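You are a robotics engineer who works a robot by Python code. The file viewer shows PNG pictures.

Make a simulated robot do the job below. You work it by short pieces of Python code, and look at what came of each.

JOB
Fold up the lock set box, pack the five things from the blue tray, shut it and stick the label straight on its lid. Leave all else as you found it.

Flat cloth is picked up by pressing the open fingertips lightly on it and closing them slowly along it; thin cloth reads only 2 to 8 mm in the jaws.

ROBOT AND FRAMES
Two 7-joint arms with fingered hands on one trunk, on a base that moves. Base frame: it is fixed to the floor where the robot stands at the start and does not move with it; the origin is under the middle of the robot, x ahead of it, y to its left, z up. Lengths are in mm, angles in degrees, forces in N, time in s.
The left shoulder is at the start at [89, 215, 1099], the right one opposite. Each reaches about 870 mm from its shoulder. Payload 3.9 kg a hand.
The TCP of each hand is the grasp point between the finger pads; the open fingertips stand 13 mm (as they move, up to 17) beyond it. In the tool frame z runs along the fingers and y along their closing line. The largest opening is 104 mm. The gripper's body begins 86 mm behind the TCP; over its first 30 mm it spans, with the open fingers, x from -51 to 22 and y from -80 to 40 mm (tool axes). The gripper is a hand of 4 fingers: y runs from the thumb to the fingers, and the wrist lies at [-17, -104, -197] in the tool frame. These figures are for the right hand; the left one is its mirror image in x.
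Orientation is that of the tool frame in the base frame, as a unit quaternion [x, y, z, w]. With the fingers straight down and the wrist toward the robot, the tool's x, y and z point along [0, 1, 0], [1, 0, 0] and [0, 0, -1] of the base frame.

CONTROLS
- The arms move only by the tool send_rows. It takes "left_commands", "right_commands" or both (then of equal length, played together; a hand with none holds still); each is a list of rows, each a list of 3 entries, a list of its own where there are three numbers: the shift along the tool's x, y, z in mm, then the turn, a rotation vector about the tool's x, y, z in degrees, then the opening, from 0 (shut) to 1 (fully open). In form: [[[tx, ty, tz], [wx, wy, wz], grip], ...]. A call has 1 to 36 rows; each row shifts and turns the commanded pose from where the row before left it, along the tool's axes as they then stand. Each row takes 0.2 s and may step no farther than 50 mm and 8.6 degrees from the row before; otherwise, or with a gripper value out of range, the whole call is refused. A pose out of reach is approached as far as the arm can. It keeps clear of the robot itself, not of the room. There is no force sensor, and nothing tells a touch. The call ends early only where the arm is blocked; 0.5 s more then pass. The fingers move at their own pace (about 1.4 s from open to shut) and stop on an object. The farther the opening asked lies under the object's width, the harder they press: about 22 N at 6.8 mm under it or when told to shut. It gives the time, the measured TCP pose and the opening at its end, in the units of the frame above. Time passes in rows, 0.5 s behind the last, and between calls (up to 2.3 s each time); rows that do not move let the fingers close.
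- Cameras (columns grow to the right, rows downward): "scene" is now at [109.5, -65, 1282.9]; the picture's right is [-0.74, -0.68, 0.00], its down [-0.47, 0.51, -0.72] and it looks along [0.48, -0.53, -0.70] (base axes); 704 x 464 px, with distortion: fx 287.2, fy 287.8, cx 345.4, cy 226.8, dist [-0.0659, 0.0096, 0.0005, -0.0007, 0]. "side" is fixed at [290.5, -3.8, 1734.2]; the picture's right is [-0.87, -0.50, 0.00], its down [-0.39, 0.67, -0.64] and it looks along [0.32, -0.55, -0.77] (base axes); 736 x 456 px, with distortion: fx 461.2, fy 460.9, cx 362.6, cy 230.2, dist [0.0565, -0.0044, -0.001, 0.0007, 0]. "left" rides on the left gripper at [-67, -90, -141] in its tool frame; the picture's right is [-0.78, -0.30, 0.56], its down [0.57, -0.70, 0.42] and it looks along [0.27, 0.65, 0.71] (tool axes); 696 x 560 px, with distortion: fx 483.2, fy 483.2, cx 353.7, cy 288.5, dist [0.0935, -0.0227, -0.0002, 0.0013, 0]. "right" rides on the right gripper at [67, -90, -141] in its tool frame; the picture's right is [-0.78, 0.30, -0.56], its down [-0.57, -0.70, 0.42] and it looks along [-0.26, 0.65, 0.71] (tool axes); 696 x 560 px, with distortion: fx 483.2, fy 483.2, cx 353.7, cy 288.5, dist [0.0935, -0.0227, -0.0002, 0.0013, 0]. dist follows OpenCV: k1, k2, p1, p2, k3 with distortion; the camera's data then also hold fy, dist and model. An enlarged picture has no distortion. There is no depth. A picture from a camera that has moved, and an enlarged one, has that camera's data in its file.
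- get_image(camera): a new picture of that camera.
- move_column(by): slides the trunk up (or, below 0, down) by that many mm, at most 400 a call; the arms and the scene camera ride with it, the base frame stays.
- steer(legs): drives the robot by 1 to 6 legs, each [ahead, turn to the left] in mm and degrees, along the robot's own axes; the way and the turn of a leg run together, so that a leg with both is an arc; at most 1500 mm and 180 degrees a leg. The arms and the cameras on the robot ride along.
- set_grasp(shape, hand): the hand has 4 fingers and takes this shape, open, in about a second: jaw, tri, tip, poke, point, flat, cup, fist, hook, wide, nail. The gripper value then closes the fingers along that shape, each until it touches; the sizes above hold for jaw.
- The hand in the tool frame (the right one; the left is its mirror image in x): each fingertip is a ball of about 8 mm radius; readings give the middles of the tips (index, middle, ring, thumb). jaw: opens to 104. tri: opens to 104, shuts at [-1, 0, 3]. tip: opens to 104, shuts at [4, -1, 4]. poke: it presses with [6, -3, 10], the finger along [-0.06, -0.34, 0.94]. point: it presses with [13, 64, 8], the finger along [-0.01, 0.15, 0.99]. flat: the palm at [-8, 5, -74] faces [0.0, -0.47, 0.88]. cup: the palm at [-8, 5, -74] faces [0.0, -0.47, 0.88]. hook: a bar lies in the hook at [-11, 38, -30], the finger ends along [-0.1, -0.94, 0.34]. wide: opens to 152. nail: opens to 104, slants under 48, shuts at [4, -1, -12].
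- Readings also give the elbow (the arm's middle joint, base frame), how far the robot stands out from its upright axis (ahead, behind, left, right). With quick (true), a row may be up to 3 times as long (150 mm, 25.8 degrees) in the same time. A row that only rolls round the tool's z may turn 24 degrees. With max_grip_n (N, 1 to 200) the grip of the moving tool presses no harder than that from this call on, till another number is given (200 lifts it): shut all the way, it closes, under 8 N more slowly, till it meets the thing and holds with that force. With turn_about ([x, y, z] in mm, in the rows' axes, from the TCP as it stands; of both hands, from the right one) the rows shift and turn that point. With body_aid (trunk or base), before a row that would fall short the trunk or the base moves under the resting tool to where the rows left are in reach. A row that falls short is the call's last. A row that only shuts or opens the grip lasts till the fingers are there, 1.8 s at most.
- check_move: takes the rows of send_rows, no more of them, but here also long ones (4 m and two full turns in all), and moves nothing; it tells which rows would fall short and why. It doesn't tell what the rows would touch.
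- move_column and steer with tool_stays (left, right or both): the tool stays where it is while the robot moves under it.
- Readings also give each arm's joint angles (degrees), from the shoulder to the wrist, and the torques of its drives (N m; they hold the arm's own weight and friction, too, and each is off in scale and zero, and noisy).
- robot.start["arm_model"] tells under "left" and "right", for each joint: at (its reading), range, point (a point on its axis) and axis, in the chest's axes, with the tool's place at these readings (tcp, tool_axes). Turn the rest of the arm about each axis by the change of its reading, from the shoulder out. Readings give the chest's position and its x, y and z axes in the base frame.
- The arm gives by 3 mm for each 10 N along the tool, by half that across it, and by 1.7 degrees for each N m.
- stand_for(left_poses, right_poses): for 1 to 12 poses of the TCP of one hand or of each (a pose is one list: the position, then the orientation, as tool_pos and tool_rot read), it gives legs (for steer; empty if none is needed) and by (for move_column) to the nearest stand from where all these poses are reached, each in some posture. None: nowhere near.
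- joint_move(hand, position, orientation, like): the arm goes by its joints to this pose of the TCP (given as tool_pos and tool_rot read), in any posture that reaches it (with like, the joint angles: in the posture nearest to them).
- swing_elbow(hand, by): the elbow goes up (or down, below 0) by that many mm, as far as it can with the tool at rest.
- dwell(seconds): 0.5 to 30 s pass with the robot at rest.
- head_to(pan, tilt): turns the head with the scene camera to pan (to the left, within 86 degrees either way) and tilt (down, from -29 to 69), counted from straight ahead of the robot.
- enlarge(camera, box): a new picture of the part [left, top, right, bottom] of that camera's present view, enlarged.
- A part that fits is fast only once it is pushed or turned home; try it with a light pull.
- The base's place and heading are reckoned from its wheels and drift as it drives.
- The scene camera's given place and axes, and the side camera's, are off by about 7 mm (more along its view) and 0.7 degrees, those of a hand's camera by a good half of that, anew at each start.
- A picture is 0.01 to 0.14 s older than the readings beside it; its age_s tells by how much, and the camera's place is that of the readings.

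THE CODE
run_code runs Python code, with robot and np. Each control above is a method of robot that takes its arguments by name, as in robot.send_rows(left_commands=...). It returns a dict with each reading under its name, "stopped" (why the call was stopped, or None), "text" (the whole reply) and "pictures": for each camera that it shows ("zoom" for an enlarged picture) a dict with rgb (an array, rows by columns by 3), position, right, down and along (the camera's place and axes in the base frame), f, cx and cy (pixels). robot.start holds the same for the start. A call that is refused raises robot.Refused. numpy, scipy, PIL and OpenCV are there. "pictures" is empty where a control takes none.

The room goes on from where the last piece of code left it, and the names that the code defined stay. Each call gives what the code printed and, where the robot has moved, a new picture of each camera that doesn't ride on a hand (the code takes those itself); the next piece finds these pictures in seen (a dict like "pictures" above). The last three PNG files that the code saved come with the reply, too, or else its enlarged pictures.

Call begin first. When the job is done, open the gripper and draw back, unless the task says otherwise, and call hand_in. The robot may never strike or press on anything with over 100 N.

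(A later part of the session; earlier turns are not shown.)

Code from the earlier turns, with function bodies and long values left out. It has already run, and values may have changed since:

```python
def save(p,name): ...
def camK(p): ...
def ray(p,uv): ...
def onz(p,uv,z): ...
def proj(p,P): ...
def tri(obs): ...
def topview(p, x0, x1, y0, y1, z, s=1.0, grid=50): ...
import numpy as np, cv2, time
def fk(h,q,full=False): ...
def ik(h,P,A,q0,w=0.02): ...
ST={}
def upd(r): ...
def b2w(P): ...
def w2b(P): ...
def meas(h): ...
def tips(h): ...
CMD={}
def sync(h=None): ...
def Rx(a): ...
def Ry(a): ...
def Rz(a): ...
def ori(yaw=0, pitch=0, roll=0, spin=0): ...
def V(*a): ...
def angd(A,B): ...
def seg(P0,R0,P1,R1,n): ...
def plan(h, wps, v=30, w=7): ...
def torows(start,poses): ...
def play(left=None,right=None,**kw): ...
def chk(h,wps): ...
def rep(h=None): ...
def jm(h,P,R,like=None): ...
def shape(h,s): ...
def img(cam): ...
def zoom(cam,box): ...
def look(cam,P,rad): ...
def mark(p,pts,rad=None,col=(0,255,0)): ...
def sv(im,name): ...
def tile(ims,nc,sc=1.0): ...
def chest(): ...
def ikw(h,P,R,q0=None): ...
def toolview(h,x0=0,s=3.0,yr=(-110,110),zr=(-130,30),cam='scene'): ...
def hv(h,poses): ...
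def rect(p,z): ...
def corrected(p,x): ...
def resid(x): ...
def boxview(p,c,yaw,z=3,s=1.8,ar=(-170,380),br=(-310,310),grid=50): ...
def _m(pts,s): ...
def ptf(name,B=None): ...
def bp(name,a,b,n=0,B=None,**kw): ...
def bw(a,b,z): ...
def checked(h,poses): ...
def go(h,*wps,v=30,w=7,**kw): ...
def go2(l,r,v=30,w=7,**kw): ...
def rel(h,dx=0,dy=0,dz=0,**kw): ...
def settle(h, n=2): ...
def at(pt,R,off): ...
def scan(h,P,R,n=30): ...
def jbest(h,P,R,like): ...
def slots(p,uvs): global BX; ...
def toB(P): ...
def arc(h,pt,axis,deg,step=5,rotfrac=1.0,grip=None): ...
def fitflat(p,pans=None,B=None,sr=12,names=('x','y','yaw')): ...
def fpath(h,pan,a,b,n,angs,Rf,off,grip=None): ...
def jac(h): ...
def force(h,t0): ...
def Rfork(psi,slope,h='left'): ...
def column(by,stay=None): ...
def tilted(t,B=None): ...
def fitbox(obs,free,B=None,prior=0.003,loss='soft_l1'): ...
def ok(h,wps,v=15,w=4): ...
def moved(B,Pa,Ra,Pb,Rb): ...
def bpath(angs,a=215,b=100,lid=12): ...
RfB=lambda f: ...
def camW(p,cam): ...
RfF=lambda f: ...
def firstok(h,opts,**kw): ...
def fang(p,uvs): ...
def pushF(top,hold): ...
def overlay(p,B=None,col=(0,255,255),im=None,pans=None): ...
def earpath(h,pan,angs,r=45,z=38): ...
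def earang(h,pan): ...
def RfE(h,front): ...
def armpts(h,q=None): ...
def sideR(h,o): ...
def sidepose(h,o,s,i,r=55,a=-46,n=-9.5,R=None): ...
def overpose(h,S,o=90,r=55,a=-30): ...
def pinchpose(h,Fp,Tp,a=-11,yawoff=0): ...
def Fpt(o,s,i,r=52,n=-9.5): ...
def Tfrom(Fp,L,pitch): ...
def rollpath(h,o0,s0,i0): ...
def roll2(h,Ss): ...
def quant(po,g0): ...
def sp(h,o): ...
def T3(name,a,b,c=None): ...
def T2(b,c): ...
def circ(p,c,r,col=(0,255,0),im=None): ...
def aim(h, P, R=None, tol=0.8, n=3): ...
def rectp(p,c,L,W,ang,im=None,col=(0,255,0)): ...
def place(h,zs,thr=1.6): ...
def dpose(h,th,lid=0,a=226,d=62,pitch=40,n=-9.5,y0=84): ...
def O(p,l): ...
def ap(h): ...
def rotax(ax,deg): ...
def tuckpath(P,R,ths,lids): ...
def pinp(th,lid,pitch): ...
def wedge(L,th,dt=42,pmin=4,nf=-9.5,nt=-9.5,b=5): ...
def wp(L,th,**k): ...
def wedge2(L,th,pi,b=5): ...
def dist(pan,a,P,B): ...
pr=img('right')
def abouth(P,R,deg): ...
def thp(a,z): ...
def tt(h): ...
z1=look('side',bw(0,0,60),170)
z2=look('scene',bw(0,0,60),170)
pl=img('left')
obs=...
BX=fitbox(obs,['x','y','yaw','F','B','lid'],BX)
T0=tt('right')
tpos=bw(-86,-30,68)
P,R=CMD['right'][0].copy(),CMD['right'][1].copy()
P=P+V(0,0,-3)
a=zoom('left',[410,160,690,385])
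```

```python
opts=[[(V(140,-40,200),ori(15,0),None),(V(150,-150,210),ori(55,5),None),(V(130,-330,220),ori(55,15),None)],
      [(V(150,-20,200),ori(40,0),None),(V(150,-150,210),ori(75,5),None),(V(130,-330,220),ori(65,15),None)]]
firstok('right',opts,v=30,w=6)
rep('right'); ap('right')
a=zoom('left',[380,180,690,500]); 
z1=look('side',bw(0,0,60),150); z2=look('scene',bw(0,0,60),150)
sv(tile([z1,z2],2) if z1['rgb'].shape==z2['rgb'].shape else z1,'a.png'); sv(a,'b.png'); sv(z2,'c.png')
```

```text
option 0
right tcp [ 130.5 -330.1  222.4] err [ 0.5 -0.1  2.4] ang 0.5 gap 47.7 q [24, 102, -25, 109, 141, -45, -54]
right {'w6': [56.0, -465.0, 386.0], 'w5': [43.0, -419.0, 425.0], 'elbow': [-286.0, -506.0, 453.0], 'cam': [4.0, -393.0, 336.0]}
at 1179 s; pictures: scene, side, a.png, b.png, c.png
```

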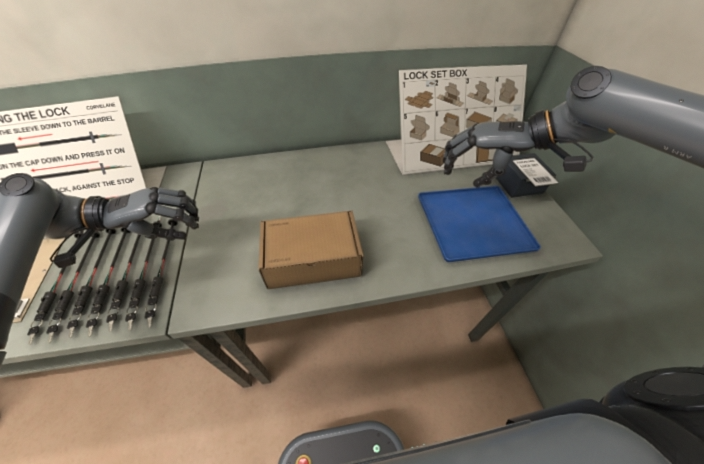

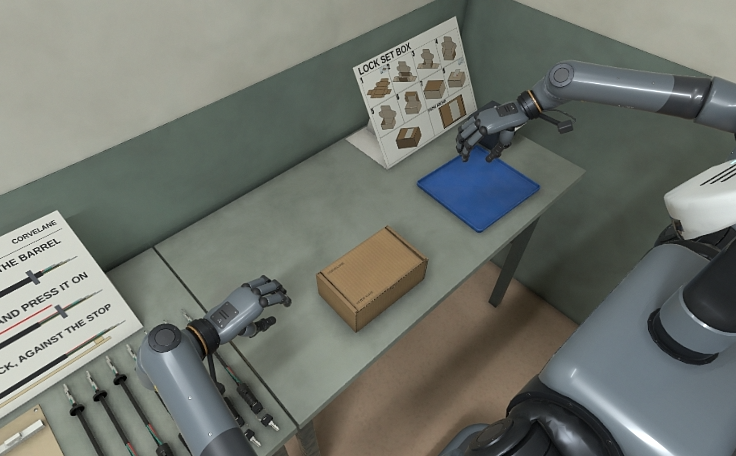

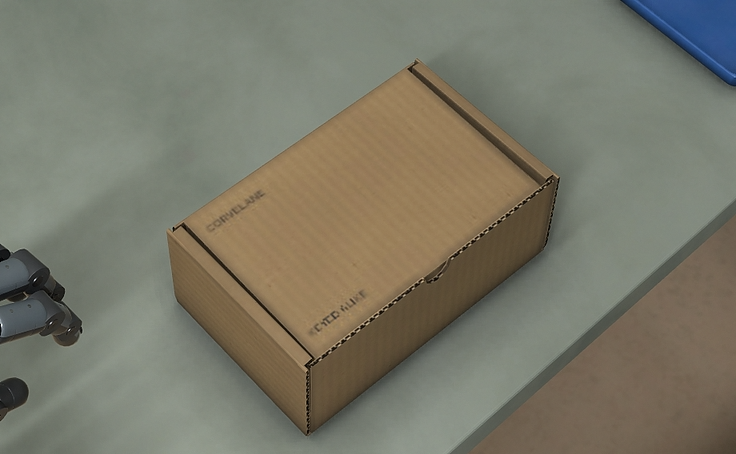

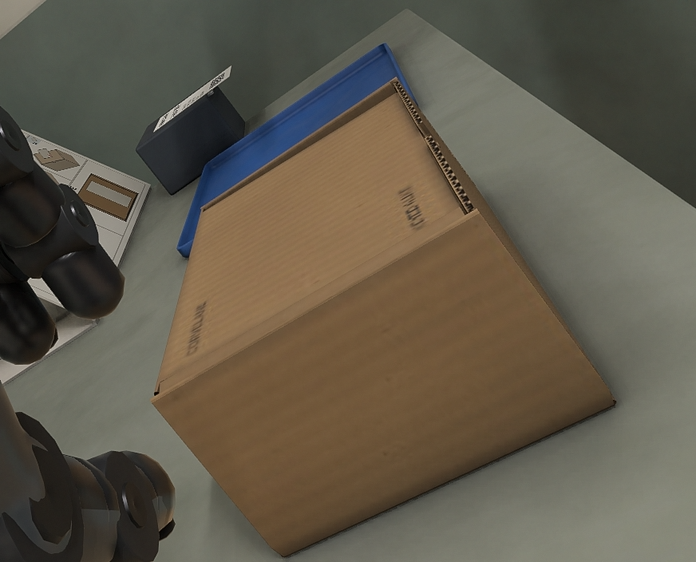

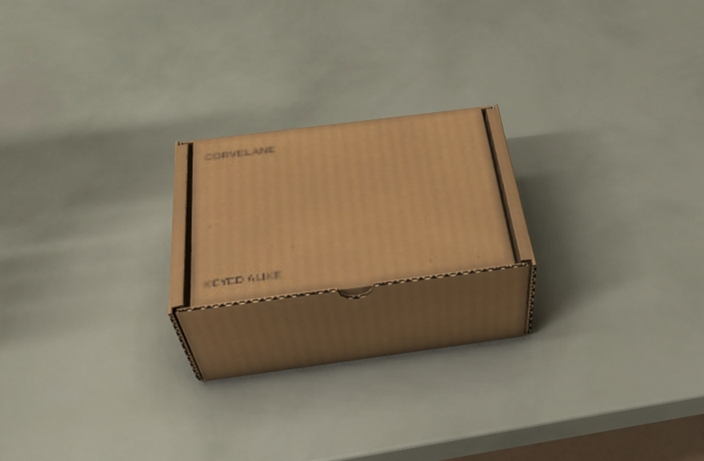

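```python
go('right',(V(100,-300,150),ori(50,15),None),v=25)
LP=V(280,-665,82)
ls=look('side',LP,110); lc=look('scene',LP,110)
sv(ls,'a.png'); sv(lc,'b.png')
sv(zoom('scene',[465,130,520,170]),'c.png')
```

```text
at 1181 s; pictures: scene, side, a.png, b.png, c.png
```

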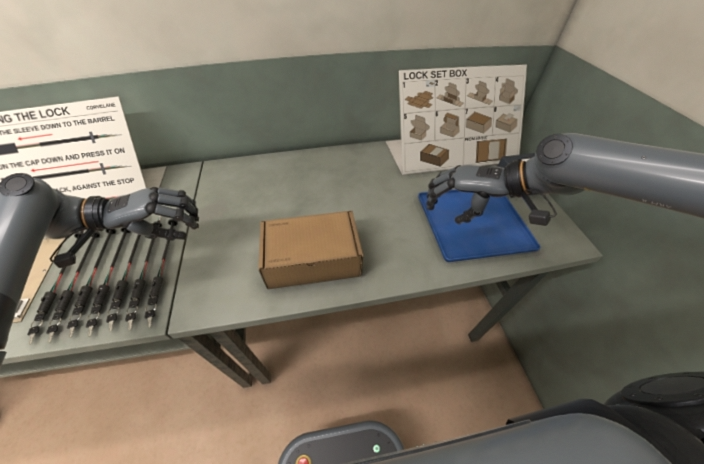

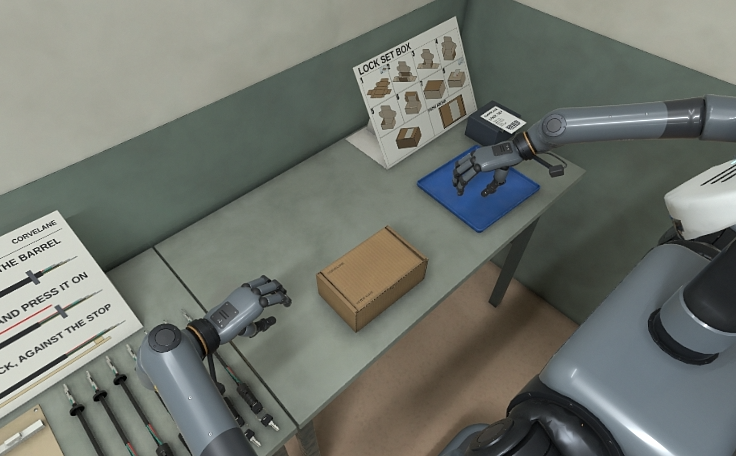

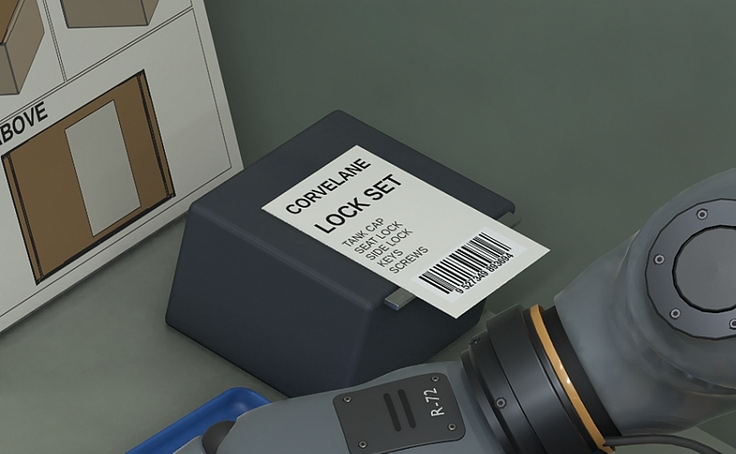

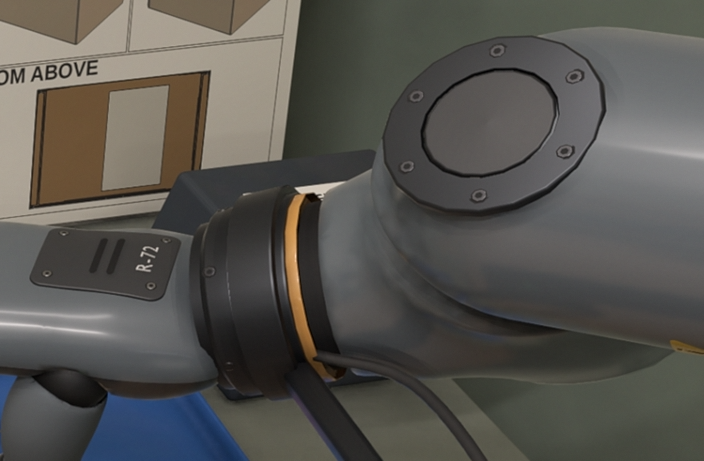

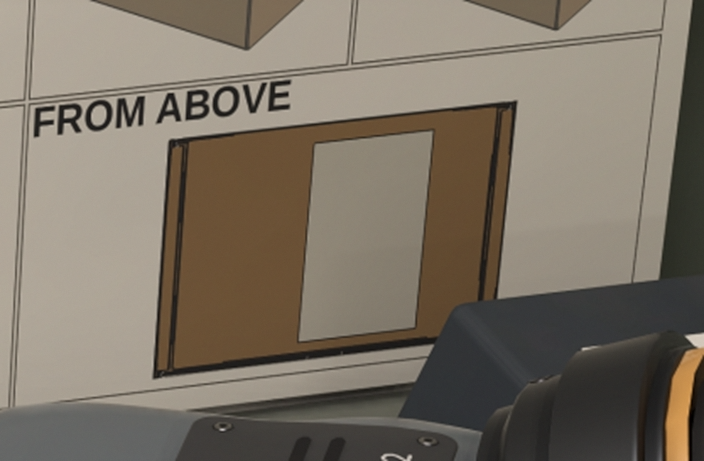

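```python
go('right',(V(60,-200,170),ori(55,10),None),v=25)
zs=zoom('side',[432,88,476,132]); sv(zs,'a.png')
zc=zoom('scene',[470,134,514,166]); sv(zc,'b.png')
zb=zoom('scene',[400,95,530,175]); sv(zb,'c.png')
```

```text
at 1182 s; pictures: scene, side, a.png, b.png, c.png
```

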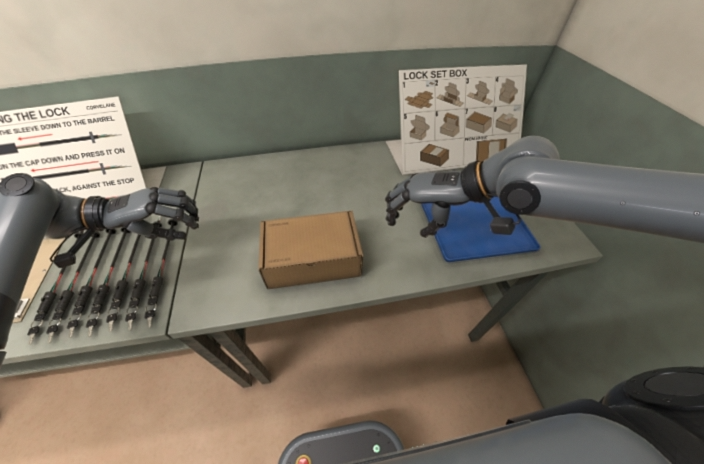

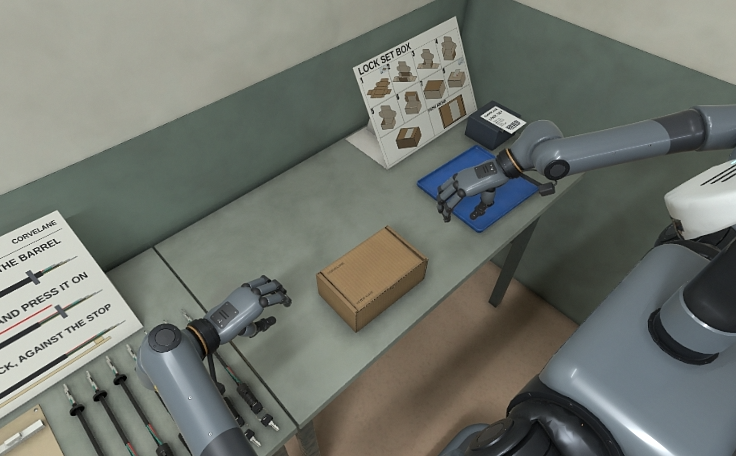

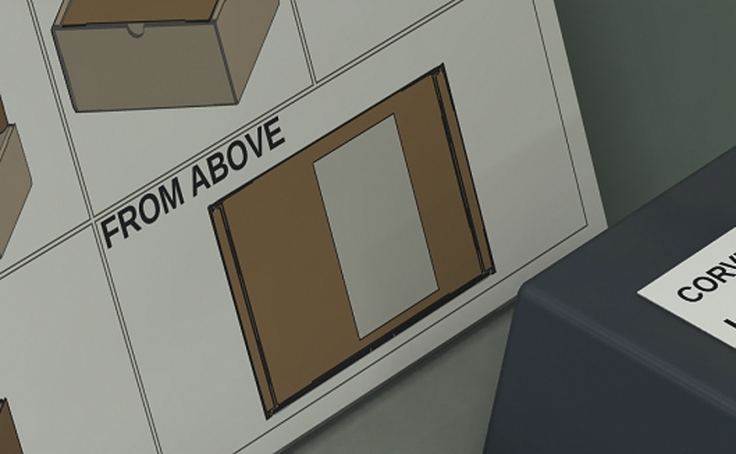

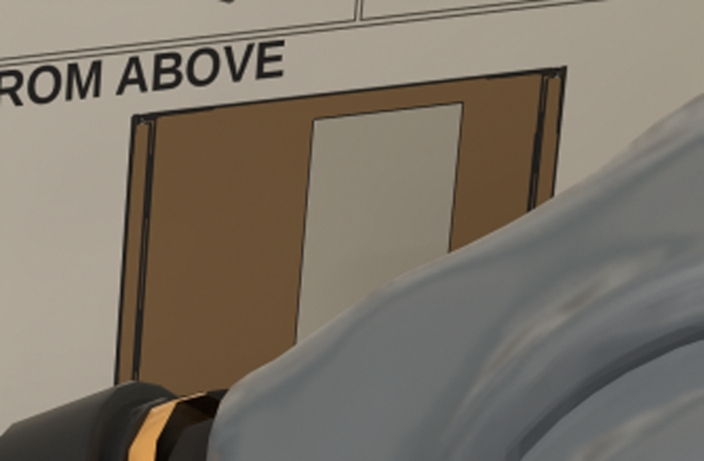

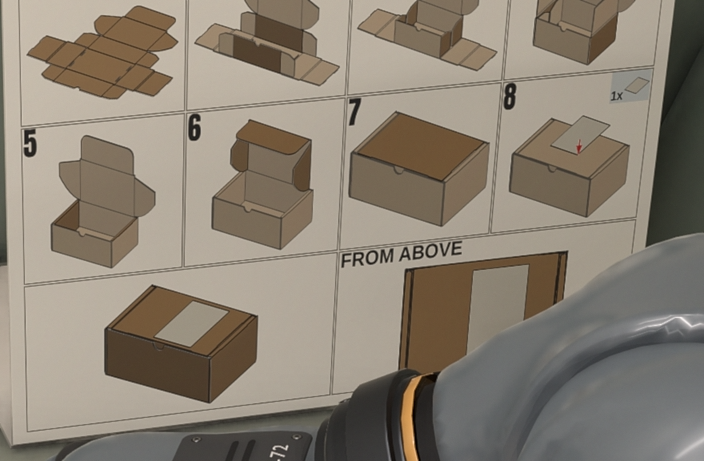

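```python
import cv2
src=np.float32([(208,208),(443,64),(495,271),(267,419)])
dst=np.float32([(-109.5,69),(109.5,69),(109.5,-69),(-109.5,-69)])
Hm=cv2.getPerspectiveTransform(src,dst)
lab=np.float32([[(313,163),(394,113),(439,289),(360,340)]])
q=cv2.perspectiveTransform(lab,Hm)[0]; print(np.round(q,1),q.mean(0))
S=np.array([[3,0,360],[0,-3,230],[0,0,1]],float)
rect=cv2.warpPerspective(zs['rgb'],S@Hm,(720,460))
from PIL import Image
Image.fromarray(rect).save('a.png')
ls=look('side',V(280,-665,82),80); sv(ls,'b.png')
print(np.round(ls['position']))
```

```text
[[-17.7  58.3]
 [ 58.6  58.3]
 [ 58.3 -58.4]
 [-17.9 -58.3]] [20.3 -0. ]
[-295.  427.  941.]
at 1182 s; pictures: a.png, b.png
```

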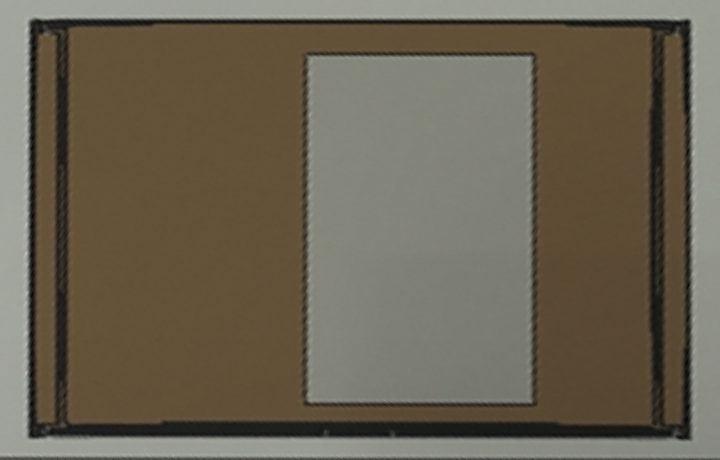

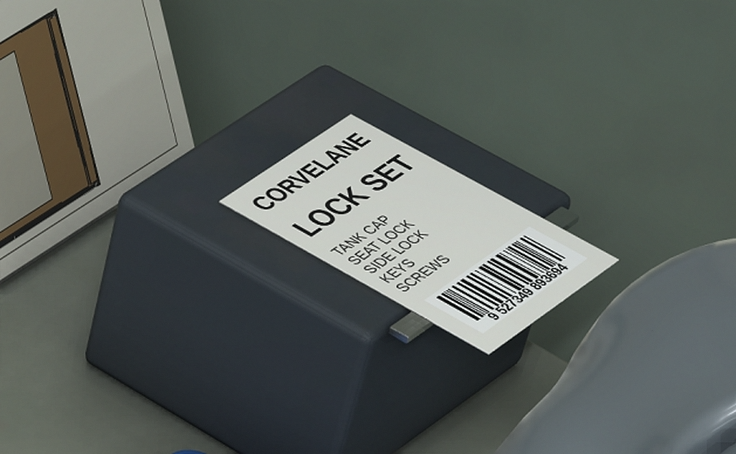

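```python
print(ST['trunk travel left (down, up)'])
opts=[[(V(110,-400,200),ori(30,20),0.5),(V(170,-620,190),ori(-5,35),0.5)],[(V(110,-400,200),ori(40,20),0.5),(V(150,-600,190),ori(5,30),0.5)]]
firstok('right',opts,v=30,w=6)
rep('right'); ap('right')
pr=img('right'); sv(pr,'a.png')
ls=look('side',V(280,-665,82),80); sv(ls,'b.png')
```

```text
[-644.0, 296.0]
right hand would fall short: row 27, 28, 29, 30 (row 27: joint 3, 5 at its end (1 is at the shoulder); short by 15.0 mm and 2.0 degrees; another posture of the arm reaches the last pose; with body_aid the robot looks for a place from which the rows are in reach)
right hand would fall short: row 26, 27, 28 (row 26: joint 3, 5 at its end (1 is at the shoulder); short by 9.0 mm and 1.0 degrees; another posture of the arm reaches the last pose; with body_aid the robot looks for a place from which the rows are in reach)
Traceback (most recent call last):
  File "code172", line 3, in <module>
    firstok('right',opts,v=30,w=6)
    ~~~~~~~^^^^^^^^^^^^^^^^^^^^^^^
  File "code60", line 6, in firstok
    raise RuntimeError('no option')
RuntimeError: no option
at 1182 s; pictures: scene, side
```

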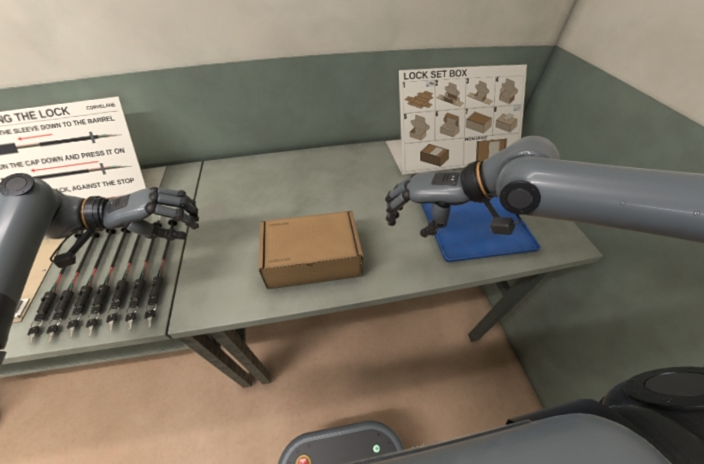

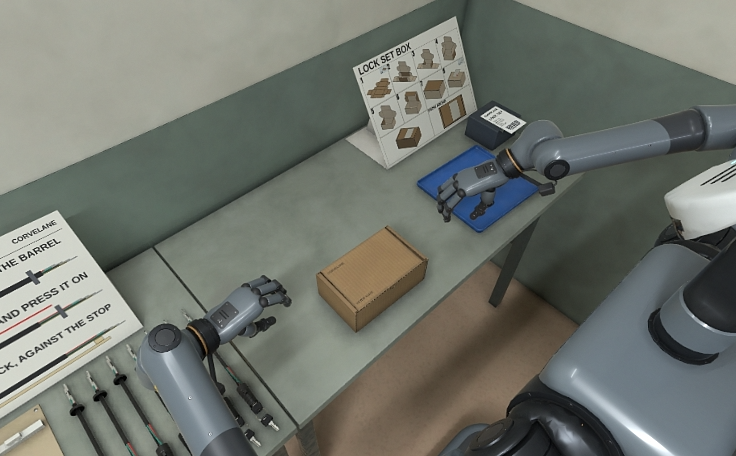

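```python
go('right',(V(130,-330,290),ori(55,15),None),v=30)
ls=look('side',V(280,-665,82),80); lc=look('scene',V(280,-665,82),80)
sv(ls,'a.png'); sv(lc,'b.png')
```

```text
at 1184 s; pictures: scene, side, a.png, b.png
```

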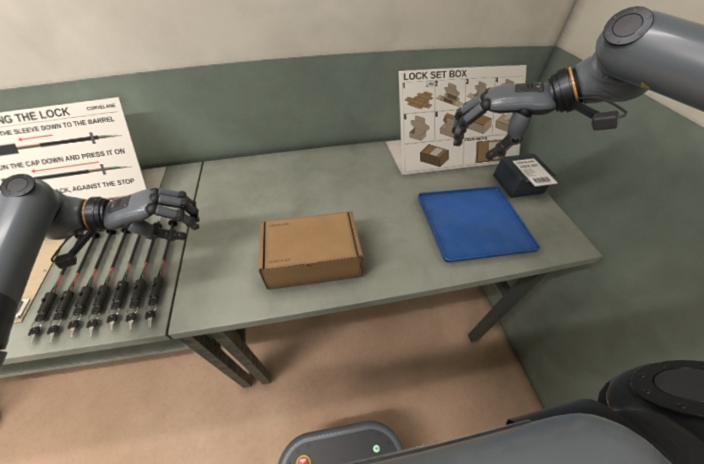

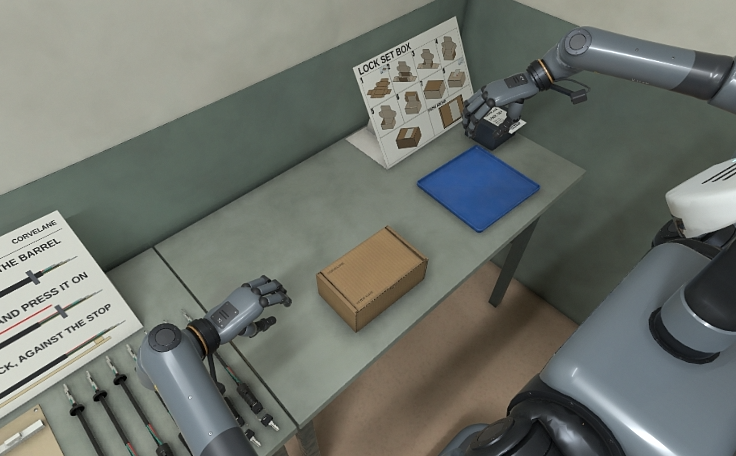

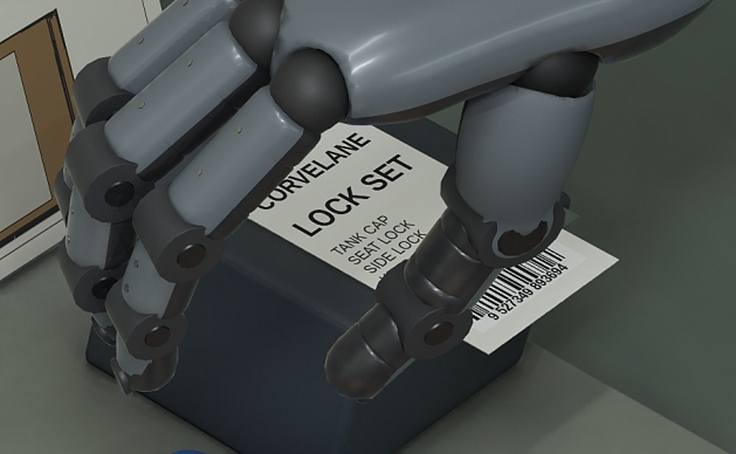

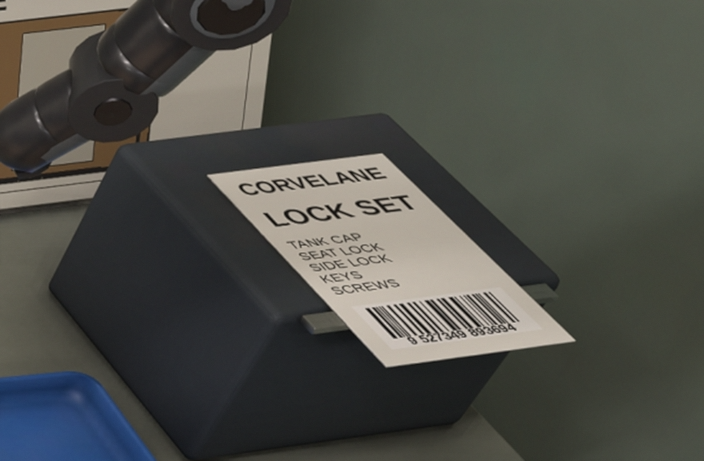

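```python
cs=[(219,202),(352,114),(619,260),(490,355)]; cc=[(207,175),(383,153),(575,341),(387,367)]
def T3(o):
    r=tri(o); return r[0] if isinstance(r,tuple) else r
LCs=np.array([T3([(ls,a),(lc,b)]) for a,b in zip(cs,cc)])
print(np.round(LCs,1))
print([round(np.linalg.norm(LCs[i]-LCs[(i+1)%4]),1) for i in range(4)])
print('bar front-left top',np.round(T3([(ls,(407,337)),(lc,(312,328))]),1))
print('bar back-left top',np.round(T3([(ls,(390,329)),(lc,(302,315))]),1))
print('disp top FL',np.round(T3([(ls,(371,338)),(lc,(272,318))]),1),'BL',np.round(T3([(ls,(122,199)),(lc,(122,148))]),1))
print('disp foot FL',np.round(onz(lc,(192,460),0),1),'FR',np.round(onz(lc,(455,425),0),1))
sc=img('scene')
print('table right edge',np.round(onz(sc,(602,257),0)),np.round(onz(sc,(560,207),0)))
print('tray corners',[np.round(onz(sc,uv,15)).tolist() for uv in [(540,249),(446,260),(419,194),(497,187)]])
```

```text
[[ 323.5 -636.1   82.2]
 [ 323.4 -711.5   83.1]
 [ 209.7 -711.2   83.4]
 [ 208.4 -635.    83.8]]
[np.float64(75.4), np.float64(113.7), np.float64(76.2), np.float64(115.1)]
bar front-left top [ 233.2 -622.4   83.1]
bar back-left top [ 239.9 -622.2   83.3]
disp top FL [ 239.9 -610.5   84.5] BL [ 351.1 -618.1   77.4]
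disp foot FL [ 249.7 -625.4    0. ] FR [ 249.6 -741.1    0. ]
table right edge [   5. -754.    0.] [ 189. -757.    0.]
tray corners [[52.0, -584.0, 15.0], [66.0, -327.0, 15.0], [299.0, -341.0, 15.0], [288.0, -592.0, 15.0]]
at 1184 s; pictures: none, as the robot has not moved
```

```python
for yw,pi in [(0,58),(-10,58),(-20,58)]:
    R=ori(yw,pi); P=at(V(220,-673.4,83),R,V(-1,0,3.5))
    print(yw,pi,np.round(P),'wrist',np.round(P+R@V(-17,-104,-197)))
    r=scan('right',P,R)
    print(r)
print(chest())
```

```text
0 58 [ 217. -672.   85.] wrist [  -5. -689.  101.]
[(40, [31, 35, 70, 42, 81, -63, -97], [-175.0, -401.0, 213.0]), (40, [29, 35, 65, 42, 86, -61, -97], [-182.0, -405.0, 211.0]), (40, [28, 36, 62, 42, 89, -60, -97], [-187.0, -407.0, 210.0]), (39, [37, 34, 81, 41, 69, -67, -99], [-158.0, -396.0, 223.0]), (39, [30, 68, -75, 41, 75, 55, 29], [-213.0, -474.0, 288.0]), (39, [22, 41, 47, 41, 108, -54, -98], [-210.0, -425.0, 213.0]), (38, [39, 34, 86, 40, 64, -69, -100], [-151.0, -396.0, 229.0]), (38, [22, 41, 46, 40, 109, -53, -99], [-210.0, -426.0, 213.0]), (35, [45, 36, 100, 37, 49, -73, -104], [-137.0, -399.0, 250.0]), (33, [48, 38, 108, 35, 40, -74, -107], [-133.0, -404.0, 261.0]), (32, [20, 59, -39, 34, 40, 49, 38], [-225.0, -458.0, 247.0]), (30, [20, 57, -33, 32, 32, 49, 40], [-223.0, -453.0, 240.0]), (29, [20, 56, -32, 31, 30, 49, 41], [-222.0, -451.0, 238.0]), (29, [20, 55, -29, 31, 27, 49, 42], [-220.0, -449.0, 236.0]), (29, [20, 55, -29, 31, 27, 49, 42], [-221.0, -449.0, 236.0]), (28, [20, 55, -29, 30, 27, 49, 42], [-220.0, -449.0, 236.0]), (24, [21, 51, -19, 26, 14, 50, 46], [-212.0, -439.0, 229.0]), (19, [52, 44, 128, 29, 21, -75, -113], [-135.0, -422.0, 284.0]), (19, [23, 48, -6, 21, -3, 53, 50], [-199.0, -429.0, 225.0]), (15, [25, 46, 4, 17, -15, 55, 51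], [-190.0, -424.0, 227.0]), (9, [29, 44, 23, 11, -36, 58, 53], [-175.0, -422.0, 236.0]), (9, [29, 44, 21, 11, -35, 58, 52], [-176.0, -422.0, 235.0]), (8, [30, 44, 24, 10, -38, 59, 52], [-174.0, -422.0, 237.0]), (7, [32, 62, -39, 15, -157, -56, -121], [-188.0, -460.0, 283.0]), (4, [42, 59, -118, 6, -84, -63, -121], [-177.0, -447.0, 271.0]), (4, [35, 43, 88, 6, -104, 63, 52], [-177.0, -431.0, 246.0]), (3, [31, 62, -35, 16, -161, -55, -121], [-191.0, -461.0, 283.0])]
-10 58 [ 217. -672.   85.] wrist [  -5. -650.  101.]
[(59, [22, 74, -59, 61, 89, 44, 5], [-244.0, -493.0, 306.0]), (55, [15, 32, 44, 60, 106, -37, -91], [-238.0, -395.0, 171.0]), (55, [8, 59, -21, 57, 53, 31, 15], [-272.0, -469.0, 240.0]), (53, [8, 56, -15, 55, 43, 30, 19], [-272.0, -460.0, 227.0]), (53, [8, 56, -15, 55, 42, 30, 20], [-271.0, -460.0, 226.0]), (53, [8, 56, -16, 55, 43, 30, 19], [-272.0, -461.0, 227.0]), (51, [8, 53, -11, 53, 33, 30, 24], [-269.0, -452.0, 216.0]), (50, [8, 50, -7, 52, 25, 30, 28], [-266.0, -445.0, 208.0]), (49, [22, 26, 58, 61, 89, -45, -89], [-205.0, -368.0, 167.0]), (48, [24, 25, 61, 61, 85, -47, -89], [-198.0, -363.0, 168.0]), (46, [10, 46, 0, 48, 11, 30, 36], [-259.0, -432.0, 197.0]), (46, [10, 45, 1, 48, 9, 31, 37], [-258.0, -431.0, 196.0]), (45, [29, 22, 69, 61, 77, -52, -90], [-177.0, -351.0, 174.0]), (44, [41, 21, 88, 59, 60, -62, -96], [-133.0, -338.0, 202.0]), (44, [34, 21, 78, 60, 69, -57, -92], [-157.0, -343.0, 184.0]), (42, [12, 40, 11, 44, -9, 33, 45], [-246.0, -416.0, 186.0]), (39, [52, 25, 108, 56, 41, -71, -104], [-100.0, -345.0, 245.0]), (39, [52, 25, 108, 56, 41, -71, -104], [-100.0, -345.0, 245.0]), (37, [17, 34, 29, 39, -36, 38, 54], [-224.0, -396.0, 178.0]), (37, [17, 34, 28, 39, -35, 38, 54], [-225.0, -397.0, 178.0]), (36, [18, 33, 33, 38, -42, 40, 55], [-219.0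, -392.0, 177.0]), (33, [29, 26, 69, 35, -84, 51, 61], [-177.0, -366.0, 183.0]), (30, [19, 69, -36, 38, -134, -41, -140], [-242.0, -485.0, 286.0]), (27, [40, 73, -95, 35, -89, -53, -145], [-202.0, -482.0, 324.0]), (19, [61, 33, 128, 52, 22, -75, -114], [-88.0, -367.0, 289.0]), (17, [15, 66, -23, 39, -147, -38, -137], [-250.0, -482.0, 275.0])]
-20 58 [ 218. -671.   85.] wrist [   3. -611.  101.]
[(68, [5, 62, -17, 70, 90, 27, -22], [-287.0, -478.0, 250.0]), (66, [3, 46, 2, 68, 58, 16, -11], [-288.0, -436.0, 193.0]), (65, [4, 43, 5, 67, 48, 15, -5], [-284.0, -427.0, 184.0]), (64, [5, 42, 6, 66, 43, 15, -1], [-282.0, -422.0, 181.0]), (63, [5, 41, 7, 65, 37, 15, 3], [-279.0, -418.0, 177.0]), (62, [5, 40, 8, 64, 34, 15, 5], [-278.0, -416.0, 175.0]), (59, [7, 36, 13, 61, 16, 16, 18], [-268.0, -402.0, 166.0]), (58, [8, 35, 14, 60, 12, 16, 21], [-266.0, -399.0, 165.0]), (54, [20, 76, -53, 70, 110, 42, -17], [-252.0, -498.0, 315.0]), (54, [10, 32, 19, 56, -5, 19, 31], [-255.0, -387.0, 159.0]), (54, [10, 31, 21, 56, -9, 19, 34], [-253.0, -384.0, 158.0]), (50, [14, 27, 30, 52, -30, 24, 45], [-236.0, -368.0, 154.0]), (48, [16, 25, 35, 50, -38, 26, 49], [-228.0, -362.0, 153.0]), (47, [17, 24, 39, 49, -45, 27, 51], [-222.0, -357.0, 153.0]), (43, [18, 20, 52, 71, 85, -30, -84], [-220.0, -342.0, 146.0]), (42, [19, 19, 54, 71, 84, -31, -84], [-216.0, -338.0, 146.0]), (41, [27, 18, 65, 47, -78, 38, 59], [-182.0, -329.0, 160.0]), (38, [52, 15, 104, 68, 47, -61, -103], [-92.0, -298.0, 228.0]), (37, [30, 14, 70, 71, 71, -42, -88], [-170.0, -310.0, 159.0]), (37, [28, 14, 68, 71, 72, -40, -87], [-177.0, -314.0, 156.0]), (34, [58, 18, 113, 66, 40, -65, -108], [-77.0, -306.0, 253.0]), (17, [7, 60, -7, 49, -141, -26, -155], [-277.0, -474.0, 246.0]), (10, [11, 67, -26, 47, -118, -33, -162], [-266.0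, -485.0, 272.0]), (7, [35, 77, -84, 47, -77, -48, -165], [-222.0, -492.0, 329.0])]
(array([-401.2,   -3.9,  390.2]), array([[ 1.,  0.,  0.],
       [-0.,  1., -0.],
       [-0.,  0.,  1.]]))
at 1184 s; pictures: none, as the robot has not moved
```

```python
for q in ([30,68,-75,41,75,55,29],[22,41,47,41,108,-54,-98],[29,35,65,42,86,-61,-97],[20,59,-39,34,40,49,38]):
    print(q,{k:np.round(v).tolist() for k,v in armpts('right',q).items()})
R=ori(-1,58); P=bw(-50,-20,125)
r=scan('right',P,R,40)
seenq=[]
for m,q,e in r:
    if any(np.abs(np.array(q)-s).max()<15 for s in seenq): continue
    seenq.append(np.array(q)); print(m,q,{k:np.round(v).tolist() for k,v in armpts('right',q).items()})
rep('right')
```

```text
[30, 68, -75, 41, 75, 55, 29] {'w6': [-11.0, -693.0, 100.0], 'w5': [-8.0, -639.0, 70.0], 'elbow': [-215.0, -475.0, 288.0], 'cam': [45.0, -610.0, 83.0]}
[22, 41, 47, 41, 108, -54, -98] {'w6': [-8.0, -692.0, 102.0], 'w5': [-13.0, -700.0, 163.0], 'elbow': [-211.0, -426.0, 213.0], 'cam': [46.0, -608.0, 84.0]}
[29, 35, 65, 42, 86, -61, -97] {'w6': [-6.0, -687.0, 96.0], 'w5': [-10.0, -694.0, 157.0], 'elbow': [-183.0, -403.0, 209.0], 'cam': [48.0, -603.0, 78.0]}
[20, 59, -39, 34, 40, 49, 38] {'w6': [-11.0, -693.0, 100.0], 'w5': [-7.0, -645.0, 62.0], 'elbow': [-227.0, -459.0, 247.0], 'cam': [45.0, -610.0, 83.0]}
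33 [12, 34, -67, 111, -74, -72, 98] {'w6': [-137.0, -44.0, 139.0], 'w5': [-132.0, -53.0, 78.0], 'elbow': [-259.0, -364.0, 144.0], 'cam': [-80.0, 39.0, 121.0]}
33 [-3, 25, -55, 111, -85, -57, 95] {'w6': [-144.0, -42.0, 141.0], 'w5': [-139.0, -47.0, 79.0], 'elbow': [-332.0, -327.0, 117.0], 'cam': [-89.0, 41.0, 123.0]}
33 [-18, 10, -42, 110, -102, -39, 96] {'w6': [-141.0, -40.0, 141.0], 'w5': [-136.0, -47.0, 81.0], 'elbow': [-406.0, -255.0, 110.0], 'cam': [-84.0, 42.0, 124.0]}
25 [34, 41, -88, 113, -60, -90, 106] {'w6': [-141.0, -44.0, 138.0], 'w5': [-136.0, -62.0, 80.0], 'elbow': [-167.0, -380.0, 201.0], 'cam': [-85.0, 39.0, 120.0]}
13 [39, 43, -80, 131, 129, 95, -90] {'w6': [-139.0, -42.0, 140.0], 'w5': [-145.0, -42.0, 201.0], 'elbow': [-145.0, -384.0, 224.0], 'cam': [-82.0, 40.0, 123.0]}
13 [-28, 2, -39, 131, 99, 27, -118] {'w6': [-142.0, -41.0, 140.0], 'w5': [-147.0, -70.0, 195.0], 'elbow': [-451.0, -211.0, 123.0], 'cam': [-85.0, 42.0, 123.0]}
12 [21, 40, -67, 132, 120, 81, -98] {'w6': [-142.0, -43.0, 140.0], 'w5': [-147.0, -51.0, 201.0], 'elbow': [-216.0, -386.0, 174.0], 'cam': [-86.0, 40.0, 123.0]}
12 [6, 33, -56, 132, 114, 68, -104] {'w6': [-140.0, -42.0, 142.0], 'w5': [-145.0, -57.0, 201.0], 'elbow': [-285.0, -363.0, 137.0], 'cam': [-83.0, 41.0, 126.0]}
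12 [-12, 20, -46, 132, 106, 49, -111] {'w6': [-144.0, -42.0, 141.0], 'w5': [-150.0, -64.0, 198.0], 'elbow': [-377.0, -305.0, 113.0], 'cam': [-88.0, 41.0, 124.0]}
2 [-47, -21, -38, 130, 87, 1, -121] {'w6': [-142.0, -40.0, 141.0], 'w5': [-147.0, -72.0, 194.0], 'elbow': [-489.0, -88.0, 182.0], 'cam': [-86.0, 44.0, 126.0]}
right tcp [ 128.8 -331.4  292.5] err [-1.2 -1.4  2.5] ang 0.1 gap 47.7 q [34, 107, -28, 108, 145, -51, -50]
at 1184 s; pictures: none, as the robot has not moved
```

```python
shape('right','tri'); go('right',(None,None,0.35))
go('right',(V(110,-470,270),ori(25,25),None),v=30,w=6)
rep('right')
Rg=ori(0,58)
jm('right',V(120,-630,220),ori(0,55),like=[10,45,35,70,115,-50,-95])
rep('right'); ap('right')
pr=img('right'); sv(pr,'a.png')
```

```text
right tcp [ 110.1 -471.6  272.5] err [ 0.1 -1.6  2.5] ang 0.7 gap 36.1 q [67, 125, -78, 109, 165, -30, -64]
right tcp [ 119.8 -630.9  221. ] err [-0.2 -0.9  1. ] ang 0.4 gap 36.1 q [-21, 52, 37, 96, 122, -26, -62]
right {'w6': [-102.0, -648.0, 247.0], 'w5': [-104.0, -620.0, 301.0], 'elbow': [-402.0, -465.0, 237.0], 'cam': [-48.0, -564.0, 227.0]}
at 1192 s; pictures: scene, side, a.png
```

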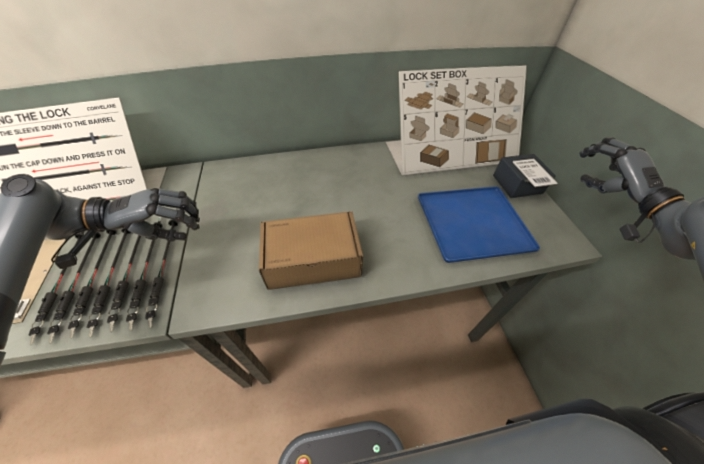

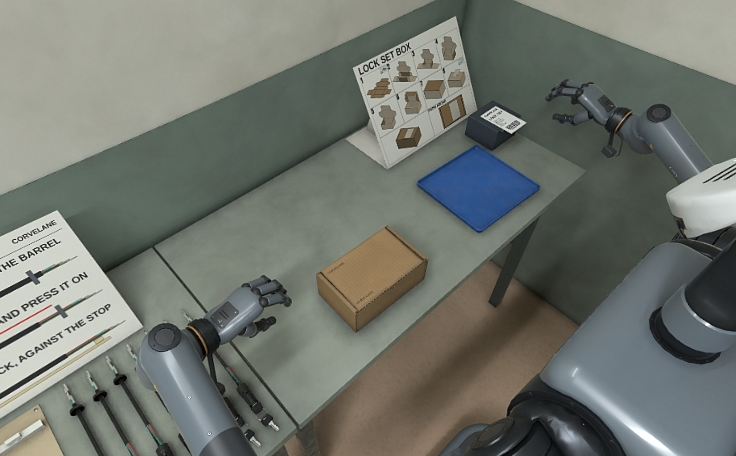

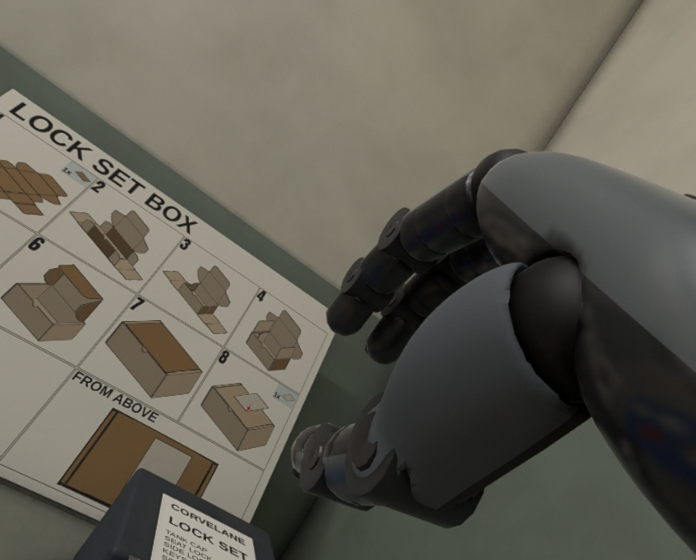

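```python
Gl=at(V(220,-673.4,83.3),Rg,V(-0.5,0,3.5))
print(ok('right',[(Gl+V(-55,0,40),Rg,None),(Gl+V(-50,0,0),Rg,None),(Gl,Rg,None),(Gl+V(-20,0,80),Rg,None)],v=20,w=5))
go('right',(Gl+V(-55,0,40),Rg,None),v=20)
aim('right',Gl+V(-45,0,0),Rg)
rep('right'); ap('right'); print(np.round(tips('right'),1))
pr=img('right'); 
def drawpts(p,pts,closed=True,col=(0,255,255),im=None):
    im=p['rgb'].copy() if im is None else im
    uv=np.array([proj(p,P) for P in pts]).reshape(-1,2)
    cv2.polylines(im,[np.round(uv*16).astype(np.int32)],closed,col,1,cv2.LINE_AA,4)
    return im
sv(drawpts(pr,LCs),'a.png')
ls=look('side',V(220,-673,82),90); sv(ls,'b.png')
```

```text
True
aim [ 0.7 -1.5  1.8]
right tcp [ 172.7 -674.4   87. ] err [ 0.5 -0.9  1.1] ang 0.2 gap 36.1 q [9, 41, 40, 53, 120, -50, -95]
right {'w6': [-50.0, -691.0, 102.0], 'w5': [-55.0, -697.0, 163.0], 'elbow': [-268.0, -430.0, 193.0], 'cam': [5.0, -608.0, 84.0]}
[[ 189.7 -665.5  107. ]
 [ 190.8 -684.8  107. ]
 [ 123.6 -704.5  109.5]
 [ 161.3 -674.3   62.1]]
at 1196 s; pictures: scene, side, a.png, b.png
```

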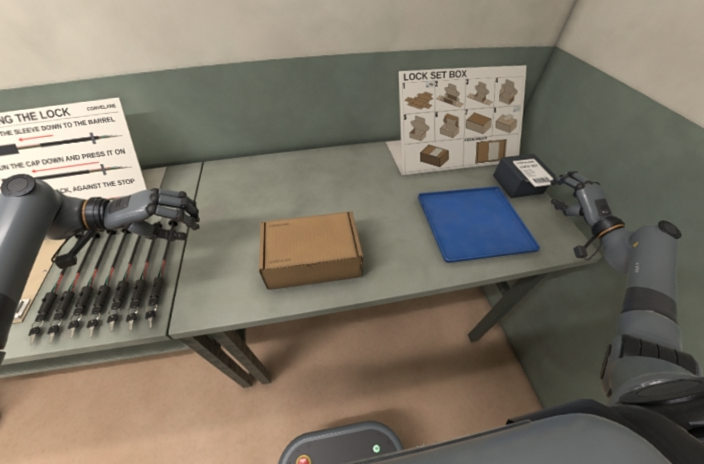

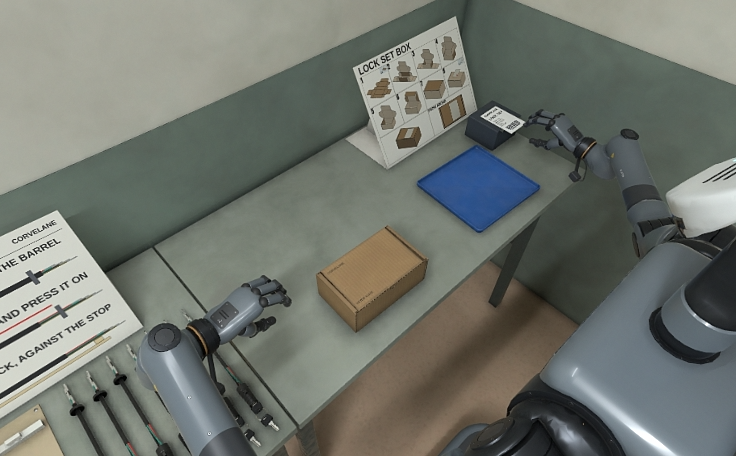

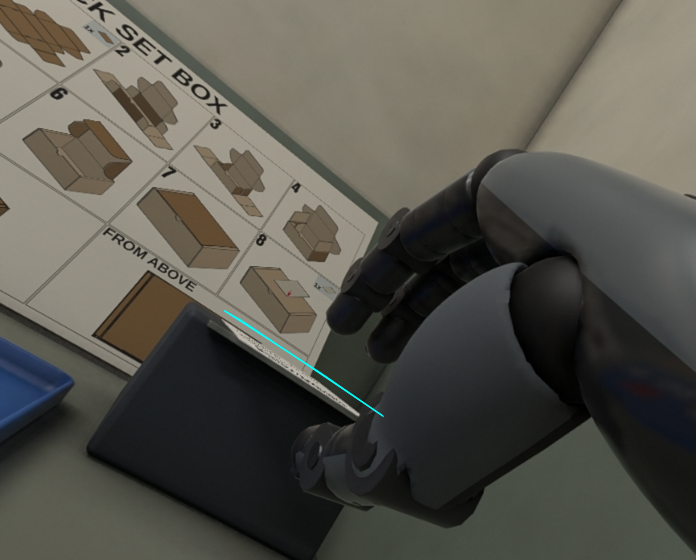

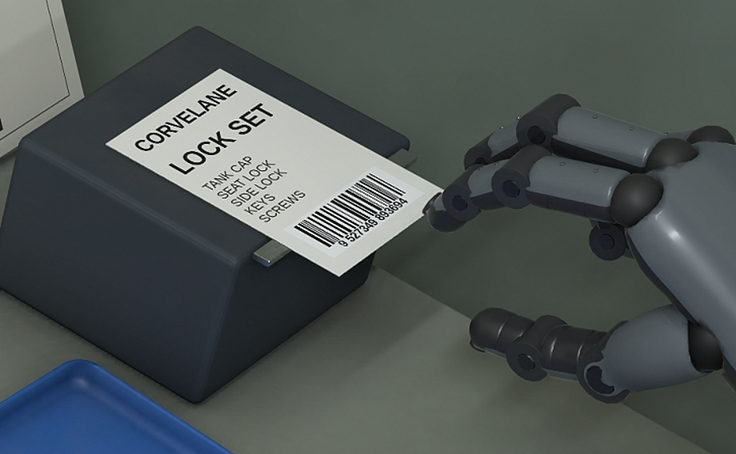

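```python
zr=zoom('right',[190,290,390,450]); sv(zr,'a.png')
tp=tips('right')
im=ls['rgb'].copy()
for t in tp:
    u=np.ravel(proj(ls,t)); cv2.circle(im,(int(u[0]),int(u[1])),18,(0,255,255),1)
sv(im,'b.png')
```

```text
at 1196 s; pictures: a.png, b.png
```

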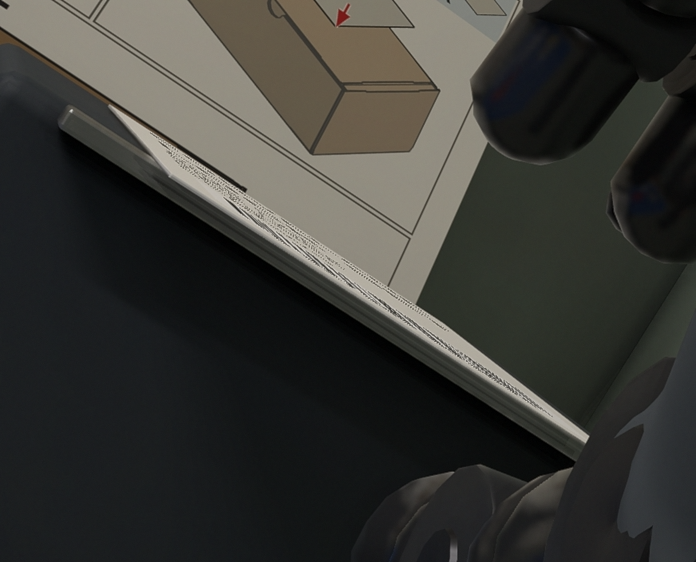

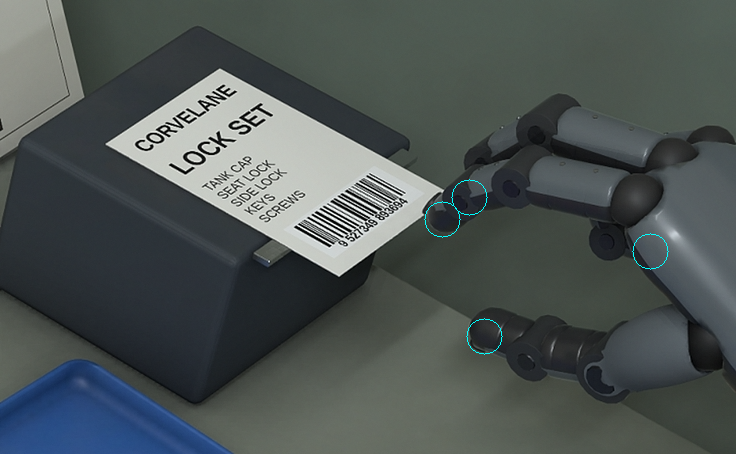

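```python
nl=T3([(zr,(172,177)),(ls,(339-1,276+6))]); fl=T3([(zr,(108,104)),(ls,(106-1,144+6))])
print(np.round(nl,1),np.round(fl,1),np.linalg.norm(nl-fl))
zl=nl[2]
print('side on plane',[np.round(onz(ls,(u-1,v+6),zl),1).tolist() for u,v in [(339,276),(106,144),(221,69)]])
Lp=V(nl[0]+10.5,nl[1]-38,zl)
Gl=at(Lp,Rg,V(-0.5,0,3.5)); print(Gl)
go('right',(None,None,0.25))
aim('right',Gl+V(-30,0,0),Rg)
aim('right',Gl,Rg)
rep('right'); print(np.round(tips('right'),1))
zr=zoom('right',[200,280,420,460]); sv(zr,'a.png')
ls=look('side',V(220,-673,82),70); sv(ls,'b.png')
```

```text
[ 211.  -639.7   77.3] [ 324.8 -638.7   77.5] 113.78761067395362
side on plane [[211.2, -640.6, 77.3], [325.3, -640.1, 77.3], [325.4, -716.5, 77.3]]
[ 218.6 -677.2   79.2]
aim [ 0.3 -0.3 -0. ]
aim [-0.5  0.6  0.9]
right tcp [ 218.  -676.6   80.1] err [-0.1 -0.2  0.5] ang 0.3 gap 23.6 q [25, 46, 42, 30, 116, -55, -105]
[[ 231.7 -667.6   96.3]
 [ 232.1 -687.6   94.5]
 [ 169.  -706.7  102.8]
 [ 208.6 -676.4   60.1]]
at 1202 s; pictures: scene, side, a.png, b.png
```

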